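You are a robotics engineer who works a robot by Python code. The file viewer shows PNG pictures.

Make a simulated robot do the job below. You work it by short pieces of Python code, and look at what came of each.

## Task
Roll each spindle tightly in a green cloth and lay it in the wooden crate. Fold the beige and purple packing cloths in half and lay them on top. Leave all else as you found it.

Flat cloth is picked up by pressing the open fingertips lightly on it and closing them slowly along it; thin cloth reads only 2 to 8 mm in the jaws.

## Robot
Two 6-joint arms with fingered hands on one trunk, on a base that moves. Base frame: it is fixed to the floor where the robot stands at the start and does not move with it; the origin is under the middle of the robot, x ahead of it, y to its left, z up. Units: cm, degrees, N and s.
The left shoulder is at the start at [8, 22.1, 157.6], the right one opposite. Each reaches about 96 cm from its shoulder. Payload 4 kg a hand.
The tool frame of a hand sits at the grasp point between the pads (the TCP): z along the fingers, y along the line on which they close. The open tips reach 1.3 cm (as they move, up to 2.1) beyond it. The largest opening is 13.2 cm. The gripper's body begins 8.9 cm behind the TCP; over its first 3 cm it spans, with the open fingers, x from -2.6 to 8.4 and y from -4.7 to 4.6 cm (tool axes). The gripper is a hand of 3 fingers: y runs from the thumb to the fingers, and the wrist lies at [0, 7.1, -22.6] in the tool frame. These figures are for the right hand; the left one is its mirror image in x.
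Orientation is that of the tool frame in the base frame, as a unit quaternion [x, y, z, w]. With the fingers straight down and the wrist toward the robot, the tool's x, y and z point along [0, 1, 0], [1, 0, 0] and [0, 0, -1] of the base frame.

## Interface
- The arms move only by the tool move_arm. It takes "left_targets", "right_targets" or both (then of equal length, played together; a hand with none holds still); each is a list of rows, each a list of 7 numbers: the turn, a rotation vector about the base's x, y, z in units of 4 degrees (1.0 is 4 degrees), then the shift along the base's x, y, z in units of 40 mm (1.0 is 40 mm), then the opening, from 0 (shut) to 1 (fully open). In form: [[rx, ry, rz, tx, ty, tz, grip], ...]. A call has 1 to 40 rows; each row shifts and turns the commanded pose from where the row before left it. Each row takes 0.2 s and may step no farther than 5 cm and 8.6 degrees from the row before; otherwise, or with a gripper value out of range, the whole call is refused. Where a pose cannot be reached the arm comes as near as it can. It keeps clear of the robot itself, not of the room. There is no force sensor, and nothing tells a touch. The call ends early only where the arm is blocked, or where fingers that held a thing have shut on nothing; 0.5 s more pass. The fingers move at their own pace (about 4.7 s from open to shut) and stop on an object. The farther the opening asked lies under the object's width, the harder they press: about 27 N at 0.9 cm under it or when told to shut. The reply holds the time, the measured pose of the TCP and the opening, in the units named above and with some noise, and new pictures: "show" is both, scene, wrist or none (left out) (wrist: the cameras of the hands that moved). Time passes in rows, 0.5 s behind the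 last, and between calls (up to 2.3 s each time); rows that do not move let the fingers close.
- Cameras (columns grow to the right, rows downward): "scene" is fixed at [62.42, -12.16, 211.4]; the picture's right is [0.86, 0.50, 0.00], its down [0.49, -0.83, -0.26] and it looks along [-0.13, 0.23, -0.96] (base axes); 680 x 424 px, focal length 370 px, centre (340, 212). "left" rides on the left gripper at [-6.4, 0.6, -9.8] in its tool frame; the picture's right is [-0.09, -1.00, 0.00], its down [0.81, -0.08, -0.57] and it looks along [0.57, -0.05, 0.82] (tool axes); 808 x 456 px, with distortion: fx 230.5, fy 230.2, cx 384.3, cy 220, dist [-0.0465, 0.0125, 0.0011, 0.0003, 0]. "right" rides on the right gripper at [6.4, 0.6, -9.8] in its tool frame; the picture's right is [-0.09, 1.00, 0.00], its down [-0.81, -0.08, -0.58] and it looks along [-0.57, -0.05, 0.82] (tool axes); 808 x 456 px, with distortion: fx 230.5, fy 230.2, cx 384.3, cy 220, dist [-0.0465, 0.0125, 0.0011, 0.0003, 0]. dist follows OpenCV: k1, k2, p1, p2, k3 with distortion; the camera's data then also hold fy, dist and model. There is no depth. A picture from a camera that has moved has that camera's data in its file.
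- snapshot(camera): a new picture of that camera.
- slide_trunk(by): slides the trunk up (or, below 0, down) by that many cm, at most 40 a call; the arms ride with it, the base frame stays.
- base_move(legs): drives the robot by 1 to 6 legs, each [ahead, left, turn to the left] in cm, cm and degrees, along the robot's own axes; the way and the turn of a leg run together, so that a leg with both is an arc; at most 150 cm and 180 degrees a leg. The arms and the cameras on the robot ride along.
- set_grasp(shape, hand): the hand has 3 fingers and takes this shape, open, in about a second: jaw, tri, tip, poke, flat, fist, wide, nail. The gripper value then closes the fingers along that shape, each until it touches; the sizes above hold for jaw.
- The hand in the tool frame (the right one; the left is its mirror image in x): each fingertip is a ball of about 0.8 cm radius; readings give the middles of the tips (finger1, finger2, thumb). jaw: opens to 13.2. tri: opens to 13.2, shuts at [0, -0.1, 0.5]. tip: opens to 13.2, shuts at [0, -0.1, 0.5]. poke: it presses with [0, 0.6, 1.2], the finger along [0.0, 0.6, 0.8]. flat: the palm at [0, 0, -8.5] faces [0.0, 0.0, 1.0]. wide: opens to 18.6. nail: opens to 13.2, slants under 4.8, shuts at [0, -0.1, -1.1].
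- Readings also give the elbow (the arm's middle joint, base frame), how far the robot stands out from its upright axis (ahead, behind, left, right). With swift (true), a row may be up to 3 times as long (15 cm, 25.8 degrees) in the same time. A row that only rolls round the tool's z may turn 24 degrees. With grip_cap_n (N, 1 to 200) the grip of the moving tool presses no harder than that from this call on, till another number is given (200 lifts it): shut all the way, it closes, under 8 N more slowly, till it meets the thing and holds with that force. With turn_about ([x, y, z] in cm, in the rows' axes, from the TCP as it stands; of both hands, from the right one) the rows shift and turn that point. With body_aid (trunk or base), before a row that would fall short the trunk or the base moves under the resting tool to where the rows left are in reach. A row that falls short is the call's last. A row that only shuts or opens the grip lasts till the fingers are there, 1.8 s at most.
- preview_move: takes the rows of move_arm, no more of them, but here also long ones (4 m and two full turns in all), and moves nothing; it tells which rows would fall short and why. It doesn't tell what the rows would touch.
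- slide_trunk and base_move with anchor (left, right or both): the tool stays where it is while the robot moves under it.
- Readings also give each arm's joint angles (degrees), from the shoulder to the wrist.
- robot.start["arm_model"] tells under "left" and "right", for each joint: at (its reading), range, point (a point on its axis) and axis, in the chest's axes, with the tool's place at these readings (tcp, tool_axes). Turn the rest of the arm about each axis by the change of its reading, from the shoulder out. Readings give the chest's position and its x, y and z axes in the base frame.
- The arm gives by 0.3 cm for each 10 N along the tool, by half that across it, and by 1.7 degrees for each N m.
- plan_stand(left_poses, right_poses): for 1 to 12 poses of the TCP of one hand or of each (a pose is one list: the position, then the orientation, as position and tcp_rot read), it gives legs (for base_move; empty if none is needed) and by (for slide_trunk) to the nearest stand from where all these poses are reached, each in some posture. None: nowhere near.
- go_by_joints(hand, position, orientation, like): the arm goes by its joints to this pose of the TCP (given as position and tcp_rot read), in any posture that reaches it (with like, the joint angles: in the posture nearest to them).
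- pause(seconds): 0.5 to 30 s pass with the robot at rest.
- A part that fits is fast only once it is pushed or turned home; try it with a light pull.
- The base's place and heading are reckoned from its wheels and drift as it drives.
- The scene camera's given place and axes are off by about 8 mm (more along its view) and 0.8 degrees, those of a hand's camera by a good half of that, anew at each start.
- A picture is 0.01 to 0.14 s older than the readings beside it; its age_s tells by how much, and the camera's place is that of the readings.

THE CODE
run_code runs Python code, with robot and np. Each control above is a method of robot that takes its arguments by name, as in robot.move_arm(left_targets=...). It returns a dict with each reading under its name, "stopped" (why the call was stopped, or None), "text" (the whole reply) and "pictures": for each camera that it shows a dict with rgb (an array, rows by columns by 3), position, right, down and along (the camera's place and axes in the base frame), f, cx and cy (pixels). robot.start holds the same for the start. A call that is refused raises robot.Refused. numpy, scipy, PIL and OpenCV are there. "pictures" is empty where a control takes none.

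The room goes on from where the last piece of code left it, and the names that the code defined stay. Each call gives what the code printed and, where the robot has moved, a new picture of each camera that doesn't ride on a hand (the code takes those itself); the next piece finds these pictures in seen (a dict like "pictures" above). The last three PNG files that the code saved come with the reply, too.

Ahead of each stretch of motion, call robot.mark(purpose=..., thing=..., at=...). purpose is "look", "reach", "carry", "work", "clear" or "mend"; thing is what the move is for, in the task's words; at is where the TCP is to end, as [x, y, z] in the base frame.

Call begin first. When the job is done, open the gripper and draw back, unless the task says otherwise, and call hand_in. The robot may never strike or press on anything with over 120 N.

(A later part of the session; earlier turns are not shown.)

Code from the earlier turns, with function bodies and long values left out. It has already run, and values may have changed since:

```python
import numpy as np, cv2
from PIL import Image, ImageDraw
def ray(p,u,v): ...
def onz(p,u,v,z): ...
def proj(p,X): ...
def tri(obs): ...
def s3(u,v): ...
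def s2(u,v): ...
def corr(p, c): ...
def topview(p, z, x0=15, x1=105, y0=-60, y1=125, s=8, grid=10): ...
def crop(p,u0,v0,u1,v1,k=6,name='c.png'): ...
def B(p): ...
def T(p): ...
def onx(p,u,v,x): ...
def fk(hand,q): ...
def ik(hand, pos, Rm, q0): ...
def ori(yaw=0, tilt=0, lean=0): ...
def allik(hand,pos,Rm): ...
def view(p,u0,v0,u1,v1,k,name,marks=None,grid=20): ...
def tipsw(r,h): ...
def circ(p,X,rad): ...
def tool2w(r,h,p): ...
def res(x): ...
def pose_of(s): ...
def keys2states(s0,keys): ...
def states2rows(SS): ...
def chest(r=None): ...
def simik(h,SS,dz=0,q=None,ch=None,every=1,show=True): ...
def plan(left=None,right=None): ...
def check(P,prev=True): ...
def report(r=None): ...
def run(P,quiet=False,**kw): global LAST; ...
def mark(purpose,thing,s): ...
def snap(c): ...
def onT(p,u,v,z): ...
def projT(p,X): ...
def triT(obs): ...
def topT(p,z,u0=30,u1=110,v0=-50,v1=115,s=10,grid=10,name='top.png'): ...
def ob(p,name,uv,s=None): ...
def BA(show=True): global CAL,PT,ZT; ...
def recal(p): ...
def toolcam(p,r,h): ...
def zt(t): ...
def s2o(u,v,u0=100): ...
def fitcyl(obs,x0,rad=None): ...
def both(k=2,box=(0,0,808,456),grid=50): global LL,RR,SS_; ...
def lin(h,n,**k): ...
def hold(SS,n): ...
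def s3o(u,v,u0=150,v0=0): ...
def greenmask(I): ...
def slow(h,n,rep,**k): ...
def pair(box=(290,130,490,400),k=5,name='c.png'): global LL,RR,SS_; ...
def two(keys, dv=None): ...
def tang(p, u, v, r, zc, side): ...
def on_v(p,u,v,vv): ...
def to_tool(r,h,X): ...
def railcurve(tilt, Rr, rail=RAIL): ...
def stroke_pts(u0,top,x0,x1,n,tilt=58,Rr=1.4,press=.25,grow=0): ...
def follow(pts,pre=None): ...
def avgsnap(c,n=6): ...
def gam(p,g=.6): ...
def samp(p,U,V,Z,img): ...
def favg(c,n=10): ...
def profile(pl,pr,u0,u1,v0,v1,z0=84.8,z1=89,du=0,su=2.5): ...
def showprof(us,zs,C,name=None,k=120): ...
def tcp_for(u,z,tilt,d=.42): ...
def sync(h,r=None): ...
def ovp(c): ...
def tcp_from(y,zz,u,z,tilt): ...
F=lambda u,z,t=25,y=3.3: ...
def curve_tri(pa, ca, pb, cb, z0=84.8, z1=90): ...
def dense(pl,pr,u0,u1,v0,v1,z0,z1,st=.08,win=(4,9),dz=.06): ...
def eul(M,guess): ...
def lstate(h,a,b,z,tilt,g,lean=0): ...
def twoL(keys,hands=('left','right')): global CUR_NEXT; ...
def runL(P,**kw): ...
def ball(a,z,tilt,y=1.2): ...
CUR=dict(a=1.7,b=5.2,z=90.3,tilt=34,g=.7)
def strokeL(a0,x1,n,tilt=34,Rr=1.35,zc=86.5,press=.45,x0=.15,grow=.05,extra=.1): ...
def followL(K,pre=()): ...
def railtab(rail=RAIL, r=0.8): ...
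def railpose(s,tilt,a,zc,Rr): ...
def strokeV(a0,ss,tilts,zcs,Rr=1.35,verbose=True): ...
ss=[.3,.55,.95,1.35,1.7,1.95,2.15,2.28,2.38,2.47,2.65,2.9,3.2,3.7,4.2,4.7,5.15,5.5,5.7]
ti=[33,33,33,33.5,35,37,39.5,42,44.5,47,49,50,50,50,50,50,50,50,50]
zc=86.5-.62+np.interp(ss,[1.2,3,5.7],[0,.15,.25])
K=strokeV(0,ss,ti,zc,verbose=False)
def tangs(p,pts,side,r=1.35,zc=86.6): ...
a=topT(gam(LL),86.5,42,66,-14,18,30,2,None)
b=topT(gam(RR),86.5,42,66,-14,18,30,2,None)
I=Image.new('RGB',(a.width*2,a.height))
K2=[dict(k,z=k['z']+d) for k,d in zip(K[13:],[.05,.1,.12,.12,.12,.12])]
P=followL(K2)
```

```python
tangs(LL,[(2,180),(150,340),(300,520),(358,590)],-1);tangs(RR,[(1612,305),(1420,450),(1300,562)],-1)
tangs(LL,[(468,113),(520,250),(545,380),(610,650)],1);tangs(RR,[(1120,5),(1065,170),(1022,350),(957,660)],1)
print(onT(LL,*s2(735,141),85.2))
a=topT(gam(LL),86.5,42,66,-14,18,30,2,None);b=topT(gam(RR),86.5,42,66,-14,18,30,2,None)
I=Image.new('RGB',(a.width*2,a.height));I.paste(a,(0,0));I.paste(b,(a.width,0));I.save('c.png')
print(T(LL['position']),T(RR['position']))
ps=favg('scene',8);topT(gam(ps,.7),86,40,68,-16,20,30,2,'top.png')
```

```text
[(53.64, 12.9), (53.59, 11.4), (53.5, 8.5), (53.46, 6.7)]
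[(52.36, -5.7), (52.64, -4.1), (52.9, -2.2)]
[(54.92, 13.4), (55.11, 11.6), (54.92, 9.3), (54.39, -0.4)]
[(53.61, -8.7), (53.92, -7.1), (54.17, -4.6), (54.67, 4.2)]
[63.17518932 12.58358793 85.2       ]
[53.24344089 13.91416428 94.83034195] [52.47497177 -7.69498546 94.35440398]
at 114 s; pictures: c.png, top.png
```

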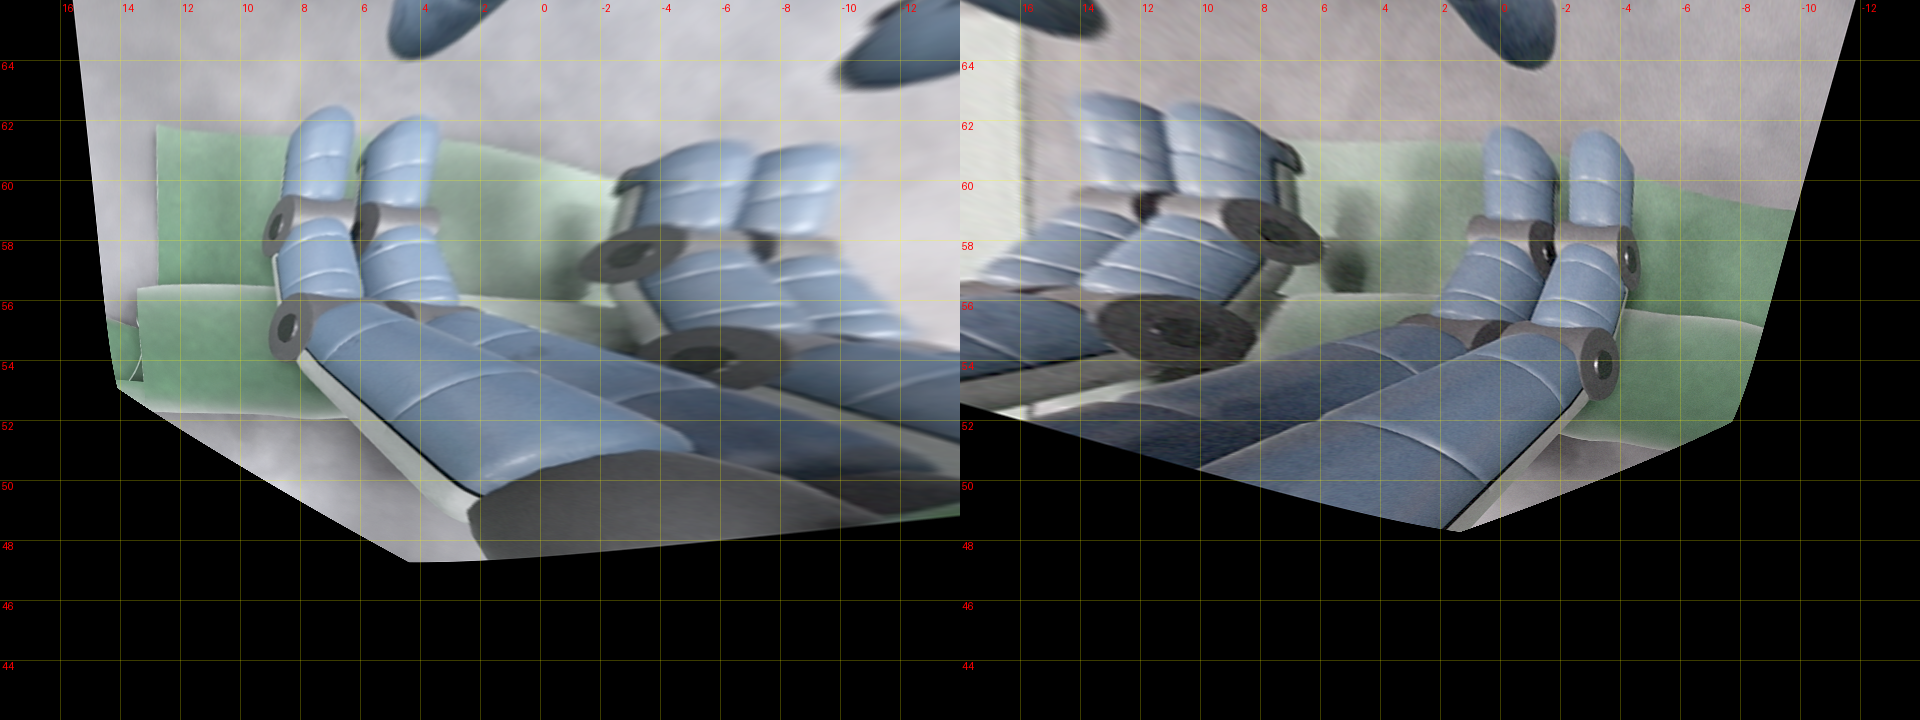

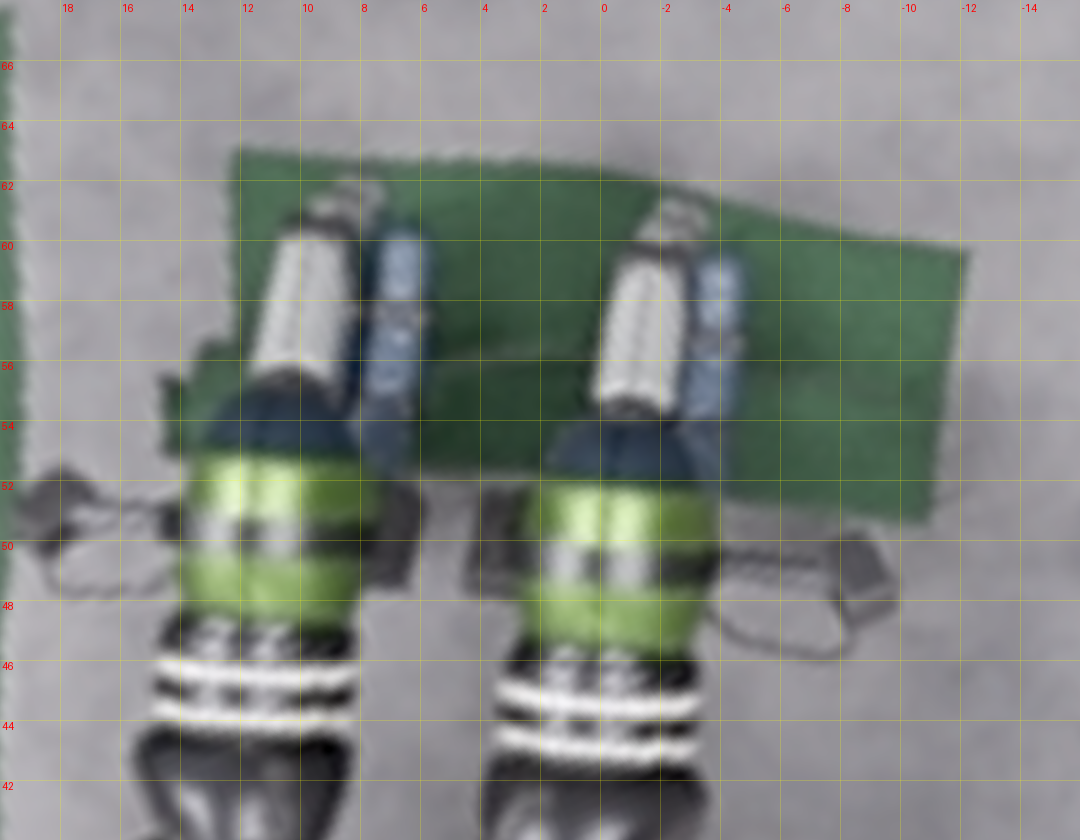

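```python
P=twoL([(2,dict(a=11.7,z=89.7,tilt=49.5)),(2,dict(a=10.4,z=90.7,tilt=45)),(4,dict(a=7.1,z=90.5,tilt=33))])
check(P,False)
mark('reach','the roll, for the next stroke',P['right'][-1])
r=runL(P)
both(2)
```

```text
left 8 rows, max turn 4.0, max shift 1.1
left ik err max 0.00 at 7 min [ -15.  -14.   89. -121.  -26. -134.] max [-14. -10. 106. -44. -18. -58.] step [ 0.  1.  3. 16.  3. 16.] end [ -15.  -14.  106.  -44.  -26. -134.]
right 8 rows, max turn 4.0, max shift 1.1
right ik err max 0.00 at 6 min [ -43.    1.   73. -105.  -43. -112.] max [-42.   5.  90. -62. -38. -71.] step [0. 1. 3. 9. 2. 8.] end [ -43.    1.   90.  -62.  -43. -112.]
left cmd [  55.59    7.53   90.53 -184.2    32.9    -2.72    0.7 ] off [ 0.    0.12 -0.06] [ 0.1 -0.  -0.1] w 0.66 tips [[-1.22, 1.1, 0.49], [1.21, 1.14, 0.59], [-0.01, -1.22, 0.38]] q [-14.8, -14.8, 106.5, -43.8, -26.0, -133.8]
right cmd [ 54.69  -2.76  90.5  175.8   32.9   -2.72   0.7 ] off [ 0.08  0.07 -0.03] [ 0.2 -0.1  0.2] w 0.59 tips [[1.22, 1.17, 0.59], [-1.06, 1.15, 0.6], [0.06, -1.31, 0.56]] q [-43.2, 0.9, 91.1, -62.2, -43.0, -112.2]
t 115.8 chest [0.2, 0.06, 145.64] base [0.04, -0.04, -0.0]
at 116 s; pictures: scene, r.png, l.png
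```

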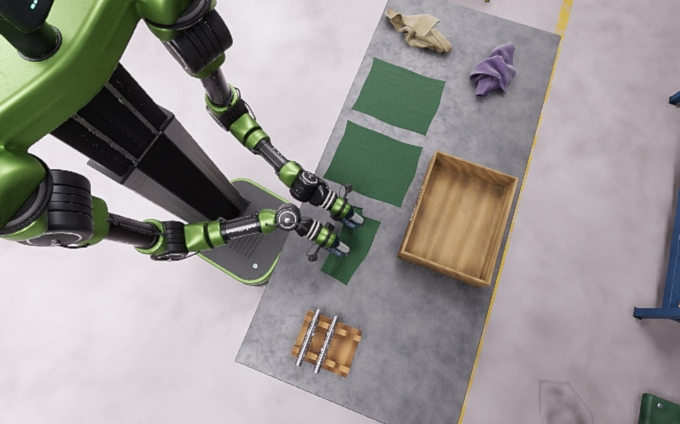

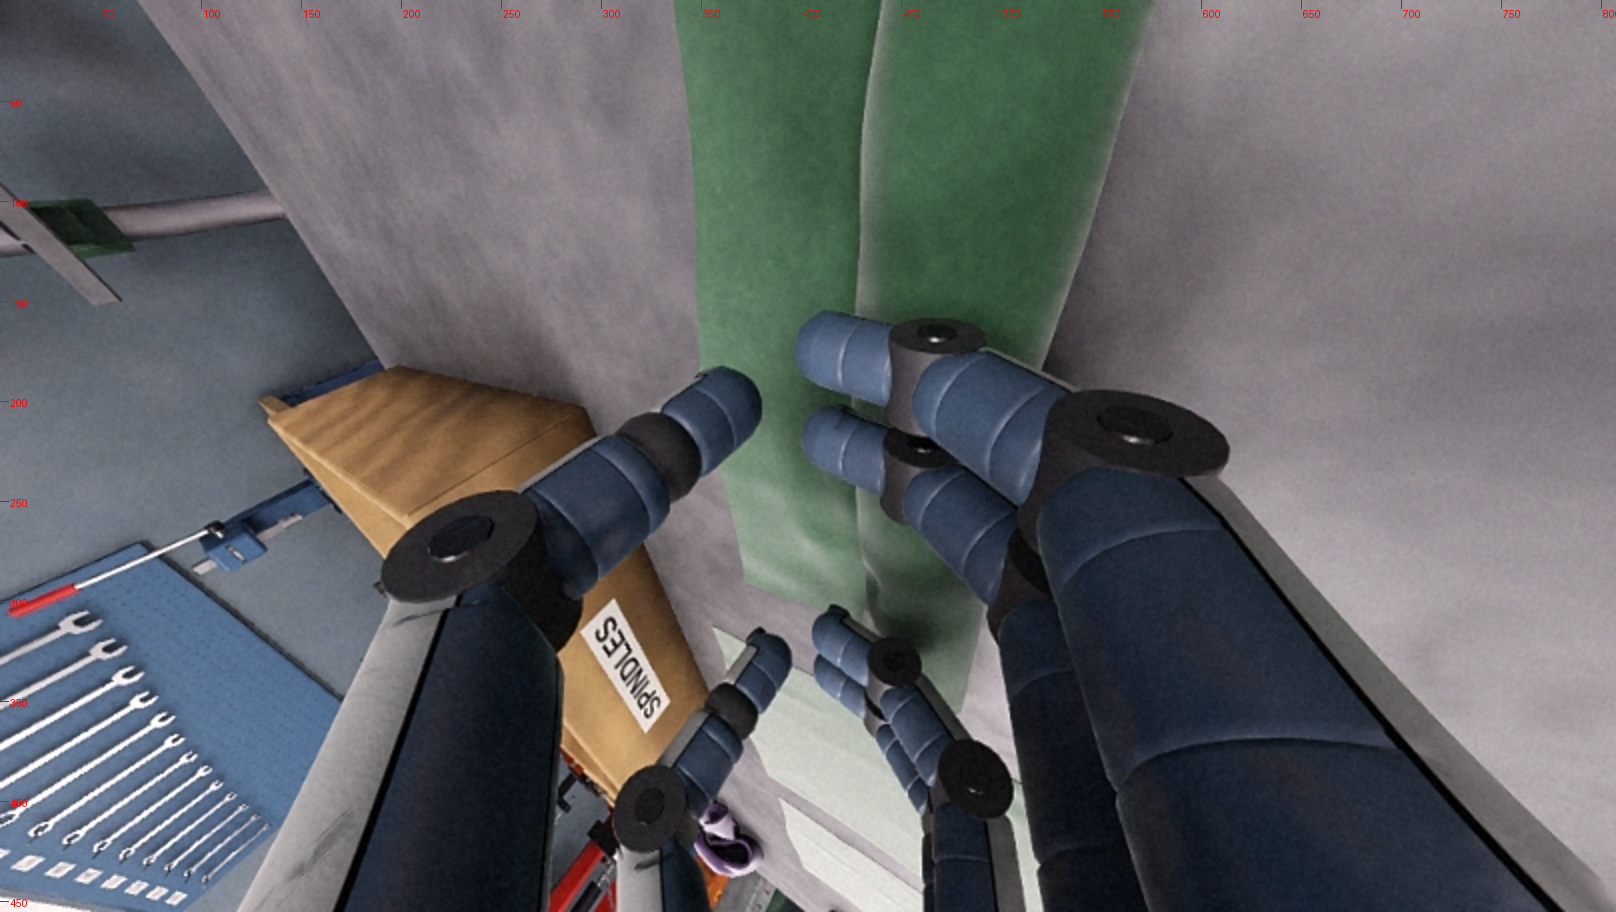

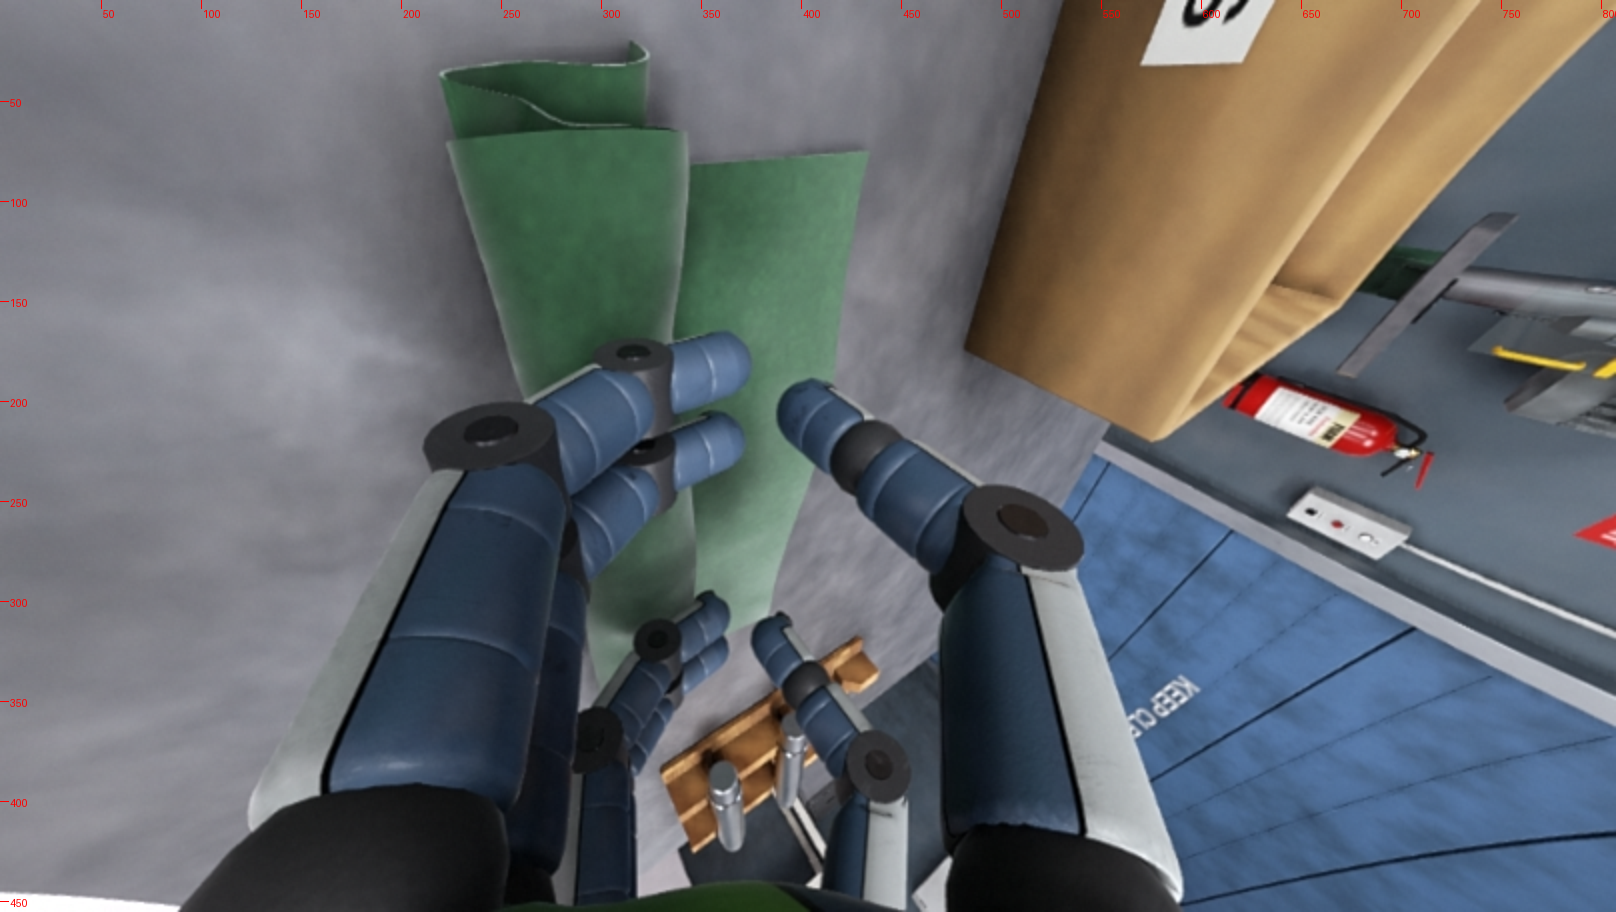

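```python
tangs(LL,[(448,145),(485,270),(524,392),(597,680)],-1);tangs(RR,[(1152,5),(1110,150),(1045,360),(982,610),(962,705)],-1)
tangs(LL,[(686,135),(684,230),(673,330),(694,550)],1);tangs(RR,[(882,5),(860,160),(856,305),(857,520),(870,610)],1)
print(onT(LL,*s2(866,151),85.2))
```

```text
[(52.41, 13.2), (52.33, 10.9), (52.27, 7.8), (51.06, -6.5)]
[(51.02, -8.5), (51.19, -6.7), (51.67, -2.6), (52.21, 6.6), (52.39, 13.1)]
[(54.48, 13.3), (54.25, 11.3), (53.68, 8.7), (53.51, -0.6)]
[(52.42, -9.4), (52.99, -7.0), (53.3, -3.9), (53.71, 3.3), (53.43, 7.9)]
[63.06211879 12.54128528 85.2       ]
at 116 s; pictures: none, as the robot has not moved
```

```python
SSs=[.25,.55,.95,1.35,1.7,1.95,2.15,2.28,2.38,2.47,2.65,2.9,3.25,3.75,4.25,4.75,5.2,5.55,5.75]
TIs=[33,33,33,33.5,35,37,39.5,42,44.5,47,49,50,50,50,50,50,50,50,50]
zc=np.interp(SSs,[.3,1.3,2.3,3.5,5.7],[86.72,86.78,86.68,86.72,86.85])-.62
K=strokeV(4.05,SSs,TIs,zc,verbose=False)
P=followL(K[1:],pre=[(2,dict(a=K[0]['a'],z=K[0]['z']+.85,tilt=33)),(2,K[0])])
check(P,False)
mark('work','roll the spindle in the green cloth',P['right'][-1])
r=runL(P)
both(2)
```

```text
left 22 rows, max turn 2.5, max shift 1.0
left ik err max 0.00 at 4 min [ -16.  -16.   83. -124.  -26. -134.] max [-12.  -4. 107. -44. -19. -55.] step [ 1.  1.  2. 12.  2. 12.] end [ -12.   -4.   83. -124.  -19.  -55.]
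right 22 rows, max turn 2.5, max shift 1.0
right ik err max 0.00 at 7 min [ -44.   -0.   65. -109.  -44. -112.] max [-39.  11.  92. -62. -37. -67.] step [1. 1. 2. 6. 1. 5.] end [ -39.   11.   65. -109.  -37.  -67.]
left cmd [  64.36    6.76   88.69 -183.22   49.89   -3.83    0.7 ] off [0.04 0.19 0.26] [-0.1  0.9 -0.2] w 0.78 tips [[-1.22, 1.31, 0.55], [1.17, 1.26, 0.59], [-0.01, -1.22, 0.38]] q [-11.6, -5.0, 85.2, -119.5, -17.7, -58.9]
right cmd [ 63.46  -3.53  88.66 176.78  49.89  -3.83   0.7 ] off [0.16 0.19 0.43] [ 0.1  0.6 -0.1] w 0.66 tips [[1.28, 1.15, 0.57], [-1.18, 1.41, 0.53], [0.06, -1.31, 0.56]] q [-38.8, 10.6, 67.0, -105.9, -36.6, -69.9]
t 120.8 chest [0.04, 0.05, 145.64] base [0.04, -0.04, -0.0]
at 121 s; pictures: scene, r.png, l.png
```

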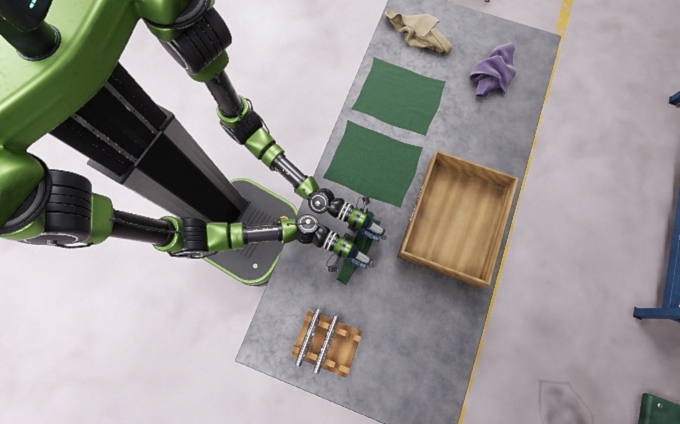

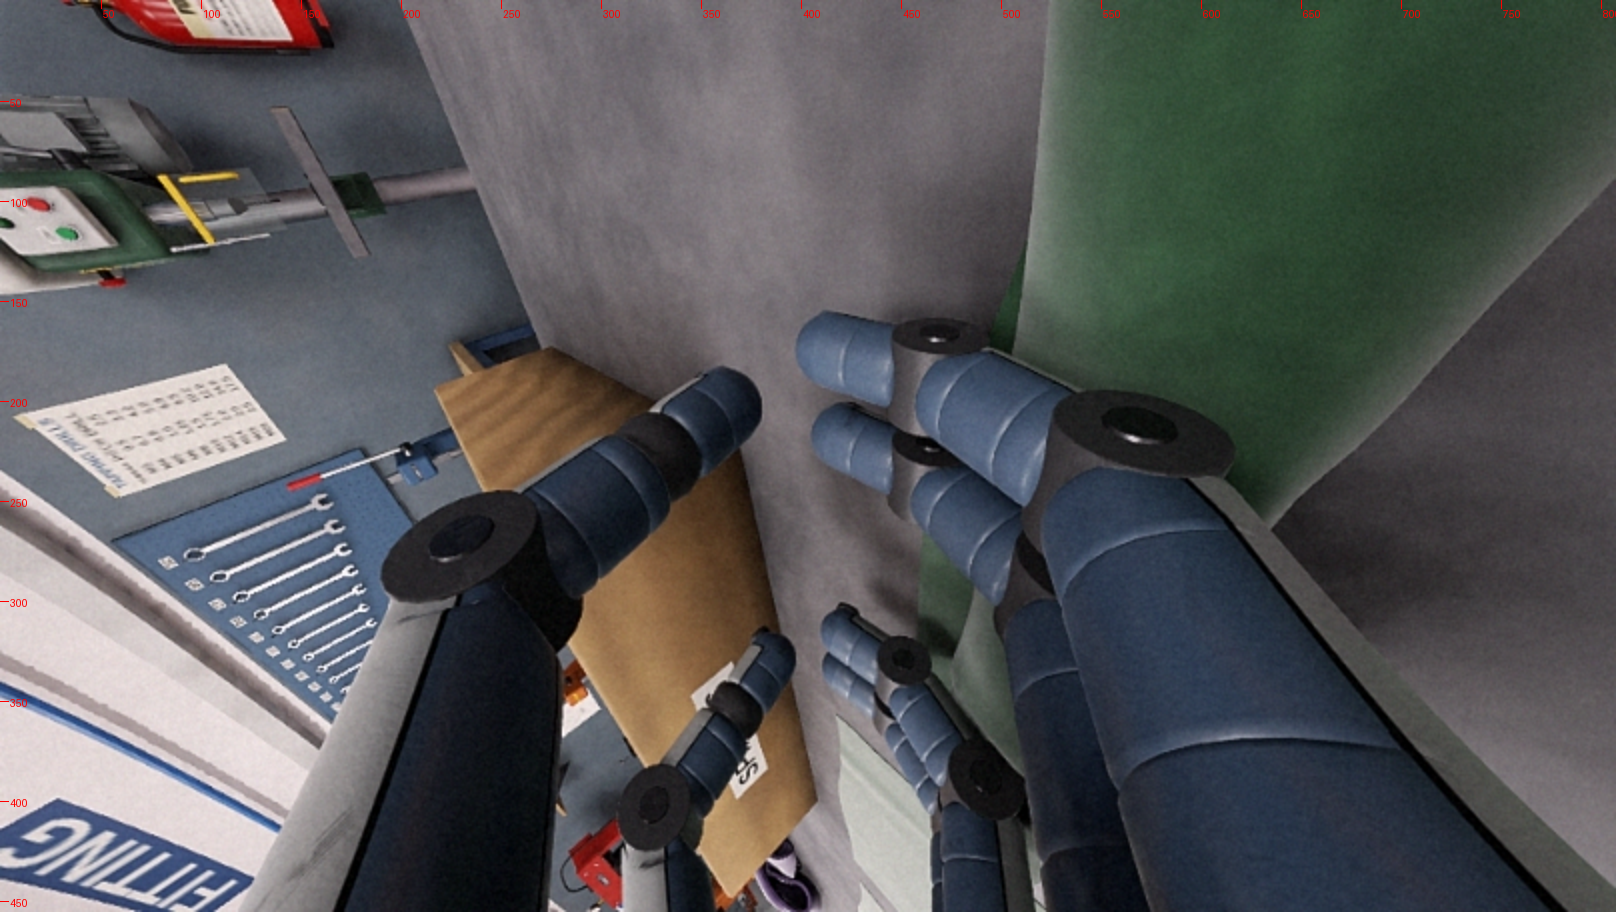

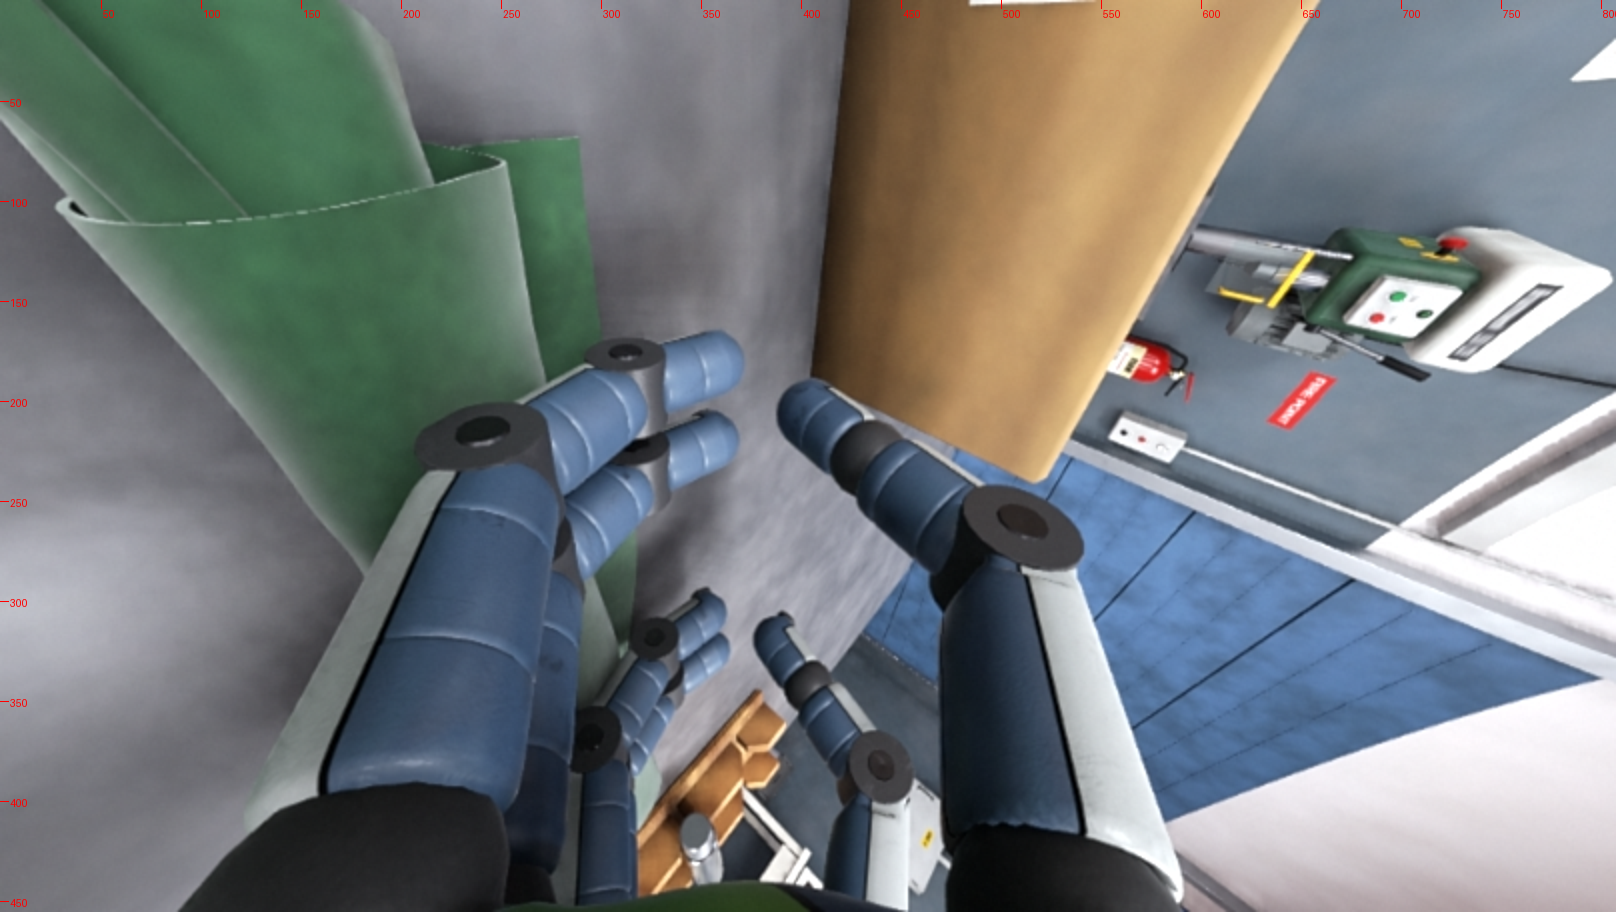

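```python
tangs(LL,[(58,208),(200,380),(362,572)],-1,1.5,86.7);tangs(RR,[(1612,185),(1430,380),(1272,525)],-1,1.5,86.7)
tangs(LL,[(506,165),(545,380),(620,650)],1,1.5,86.7);tangs(RR,[(1050,5),(1030,220),(1016,345),(955,660)],1,1.5,86.7)
print(onT(LL,*s2(579,137),85.2))
a=CUR['a']
P=twoL([(2,dict(a=a,z=89.9,tilt=49.5)),(2,dict(a=a-1.3,z=90.9,tilt=45)),(4,dict(a=a-4.9,z=90.7,tilt=33))])
mark('reach','the roll, for the next stroke',P['right'][-1])
r=runL(P)
both(2)
```

```text
[(58.1, 12.4), (58.01, 10.6), (57.97, 6.7)]
[(57.16, -6.9), (57.26, -5.2), (57.71, -2.9)]
[(59.25, 12.5), (58.92, 9.0), (58.63, -0.9)]
[(58.47, -9.1), (58.41, -6.8), (58.38, -4.9), (58.78, 3.8)]
[63.04038586 12.52614044 85.2       ]
left cmd [  59.48    7.19   90.73 -184.2    32.9    -2.72    0.7 ] off [ 0.01  0.03 -0.04] [-0.3  0.2 -0. ] w 0.7 tips [[-1.21, 1.16, 0.56], [1.21, 1.22, 0.64], [-0.01, -1.22, 0.38]] q [-12.6, -9.2, 101.9, -38.8, -25.5, -138.9]
right cmd [ 58.58  -3.1   90.7  175.8   32.9   -2.72   0.7 ] off [ 0.06  0.05 -0.01] [ 0.1 -0.1 -0.2] w 0.62 tips [[1.16, 1.18, 0.61], [-1.17, 1.16, 0.47], [0.06, -1.31, 0.56]] q [-40.0, 5.7, 85.8, -61.3, -40.2, -113.5]
t 123.2 chest [0.24, 0.07, 145.64] base [0.04, -0.04, -0.0]
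at 123 s; pictures: scene, r.png, l.png
```

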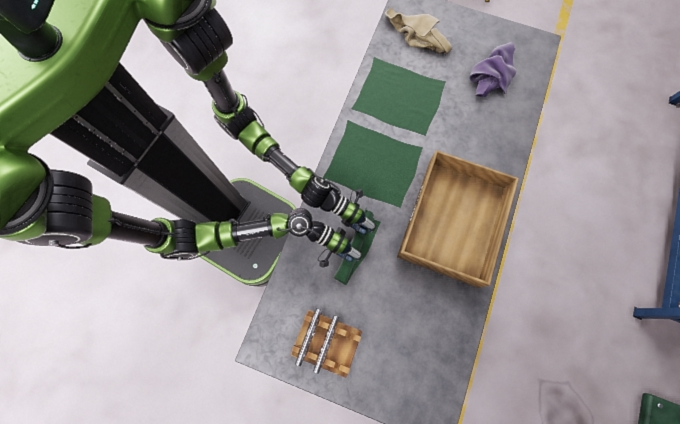

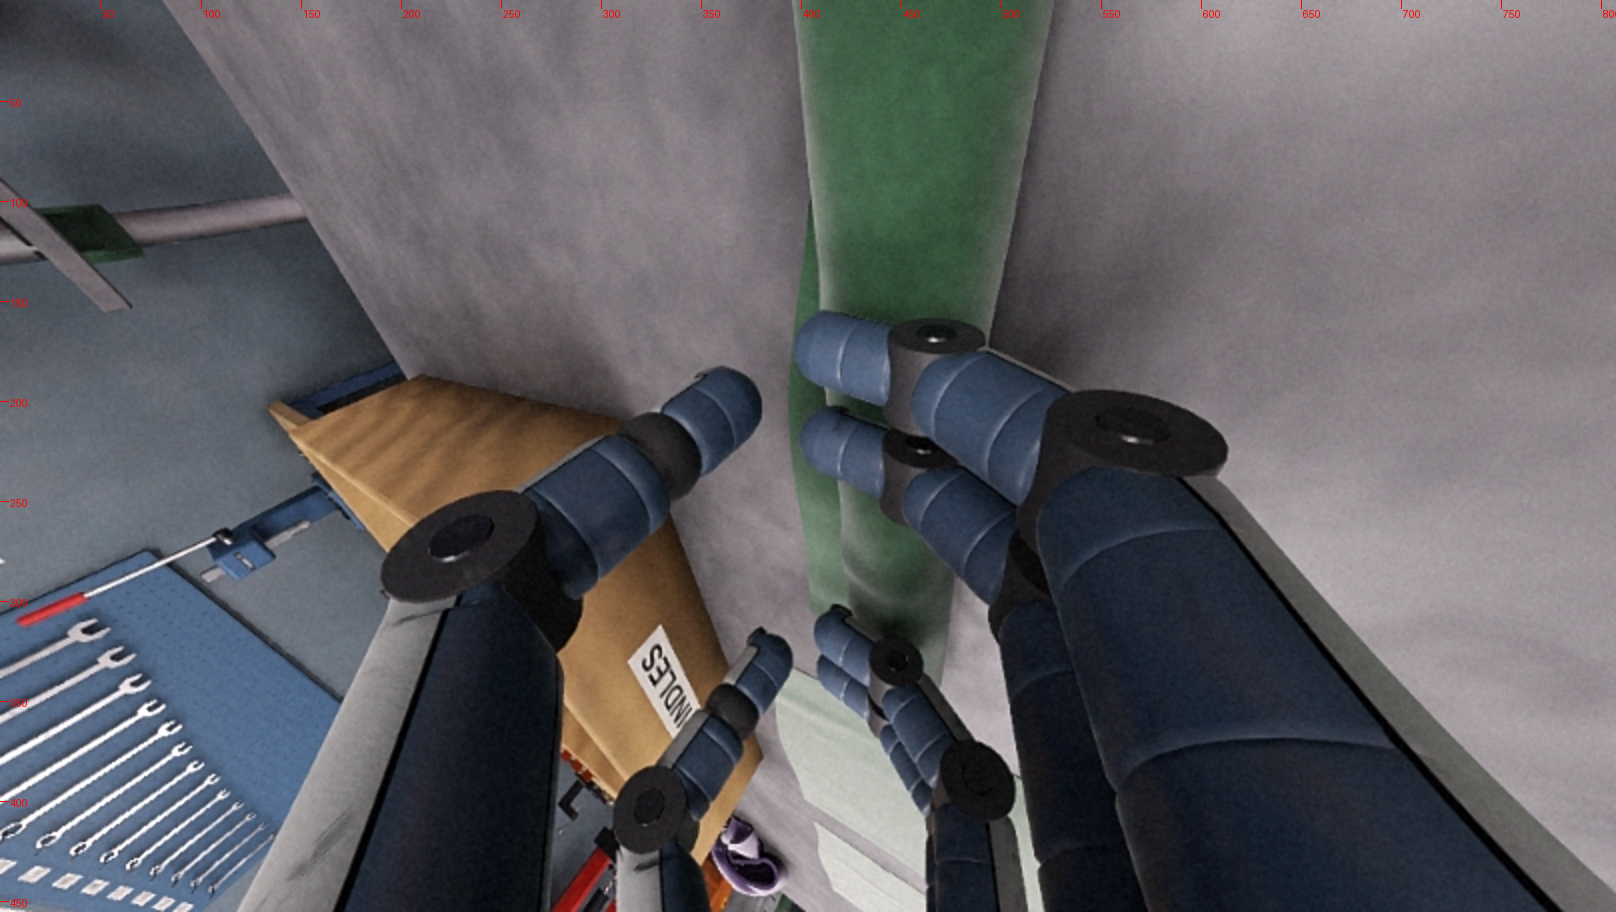

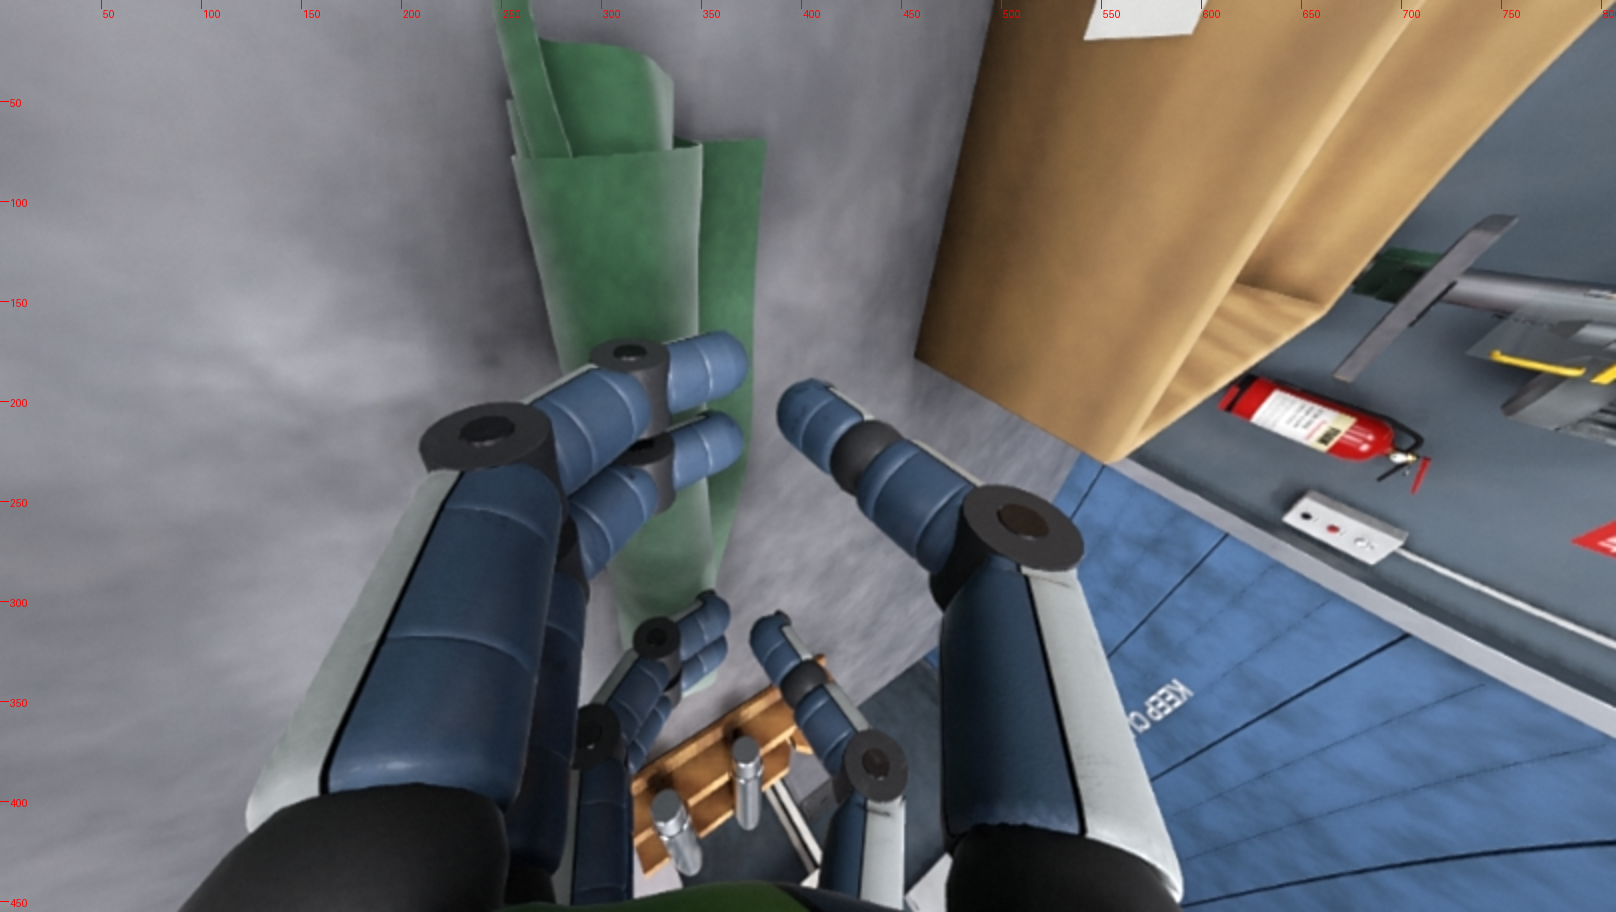

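```python
tangs(LL,[(513,158),(540,275),(560,365),(620,630)],-1,1.5,86.7);tangs(RR,[(1052,5),(1022,180),(990,335),(952,600),(942,675)],-1,1.5,86.7)
tangs(LL,[(701,146),(699,320),(712,560)],1,1.5,86.7);tangs(RR,[(794,5),(812,200),(821,305),(842,560)],1,1.5,86.7)
print([onT(LL,*s2(*q),85.2).round(1) for q in[(767,141),(753,320),(748,450),(722,550)]],[onT(RR,*s2(*q),85.2).round(1) for q in[(810,210),(790,380),(800,520),(810,605)]])
ps=favg('scene',8);topT(gam(ps,.7),86,46,74,-16,20,30,2,'top.png')
```

```text
[(57.53, 12.5), (57.45, 10.0), (57.35, 7.7), (56.7, -4.9)]
[(56.38, -9.2), (56.57, -6.6), (56.92, -3.4), (57.31, 6.6), (57.44, 11.5)]
[(58.59, 12.6), (58.25, 8.4), (58.06, -2.2)]
[(57.89, -10.2), (57.96, -6.8), (58.02, -4.3), (58.25, 5.1)]
[array([63.1, 12.4, 85.2]), array([62.7,  6.9, 85.2]), array([62.5,  1. , 85.2]), array([60.9, -4.8, 85.2])] [array([60.6, -6.3, 85.2]), array([62.2, -0.8, 85.2]), array([62.8,  6.2, 85.2]), array([63.1, 12.4, 85.2])]
at 123 s; pictures: top.png
```

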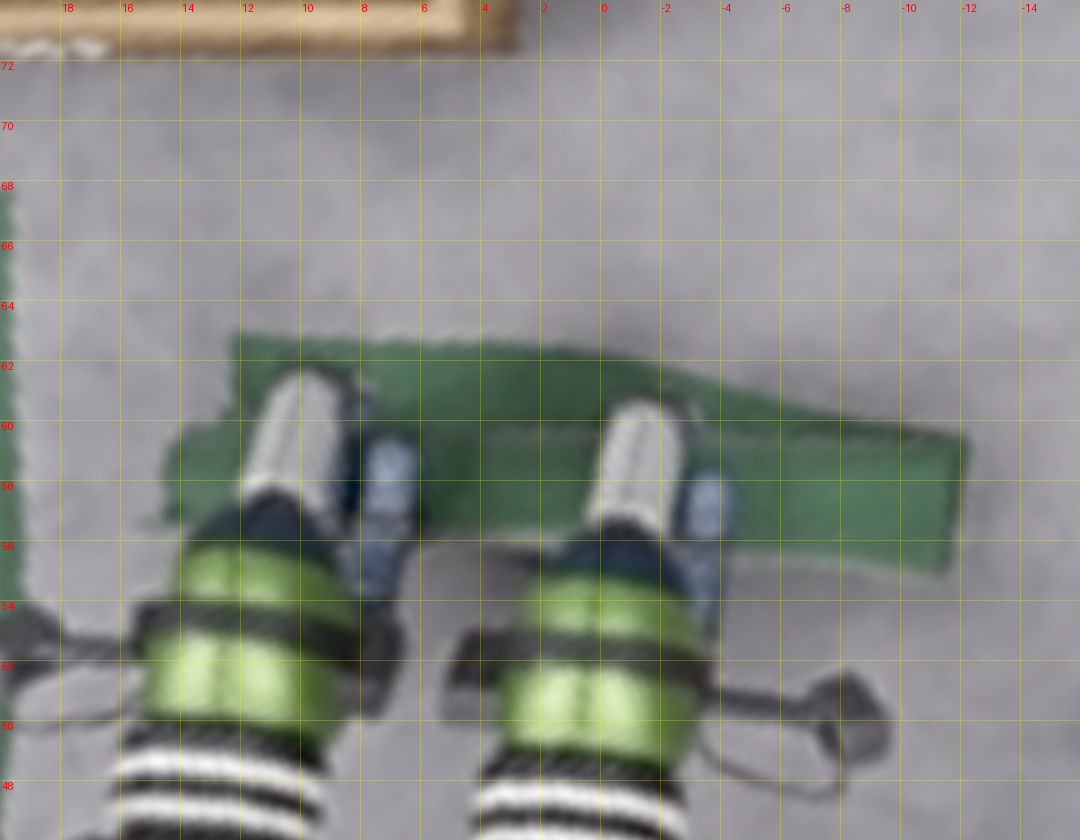

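```python
print(robot.start['text'][:1500])
for c in('left','right'):
    p=robot.start['pictures'][c];view(gam(p,.7),0,0,808,456,2,c[0]+'.png',grid=50);print(c,T(p['position']))
p=robot.start['pictures']['scene'];view(p,0,0,680,424,2,'c.png',grid=50)
```

```text
clock: 0.0
left_position: [44.24, 59.28, 98.08]
left_tcp_rot: [0.707, 0.707, -0.001, -0.001]
left_width: 13.18
left_shape: jaw
left_fingertips: [[-1.22, 7.45, 0.5], [1.2, 7.41, 0.56], [0.01, -7.47, 0.46]]
left_joint angles: [40.9, 32.1, 0.0, 52.3, -27.4, -114.2, -45.5]
left_elbow: [25.5, 37.2, 127.9]
right_position: [53.71, -52.37, 97.97]
right_tcp_rot: [0.707, 0.707, 0.0, 0.0]
right_width: 13.18
right_shape: jaw
right_fingertips: [[1.17, 7.39, 0.49], [-1.22, 7.44, 0.43], [-0.01, -7.51, 0.4]]
right_joint angles: [30.0, 42.9, 0.0, 33.0, -20.1, -110.6, -31.2]
right_elbow: [32.5, -36.2, 132.7]
trunk travel left (down, up): [-82.9, 1.1]
robot x, y, heading: [0.04, -0.04, -0.0]
stands out: [67.0, 29.0, 65.0, 58.0]
chest position: [0.47, 0.02, 157.59]
chest axes: [[1.0, 0.0, -0.003], [0.0, 1.0, -0.0002], [0.003, 0.0002, 1.0]]
left [ 52.47720699  45.2552643  107.8       ]
right [ 46.6762134  -53.75098234 107.66      ]
at 123 s; pictures: l.png, r.png, c.png
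```

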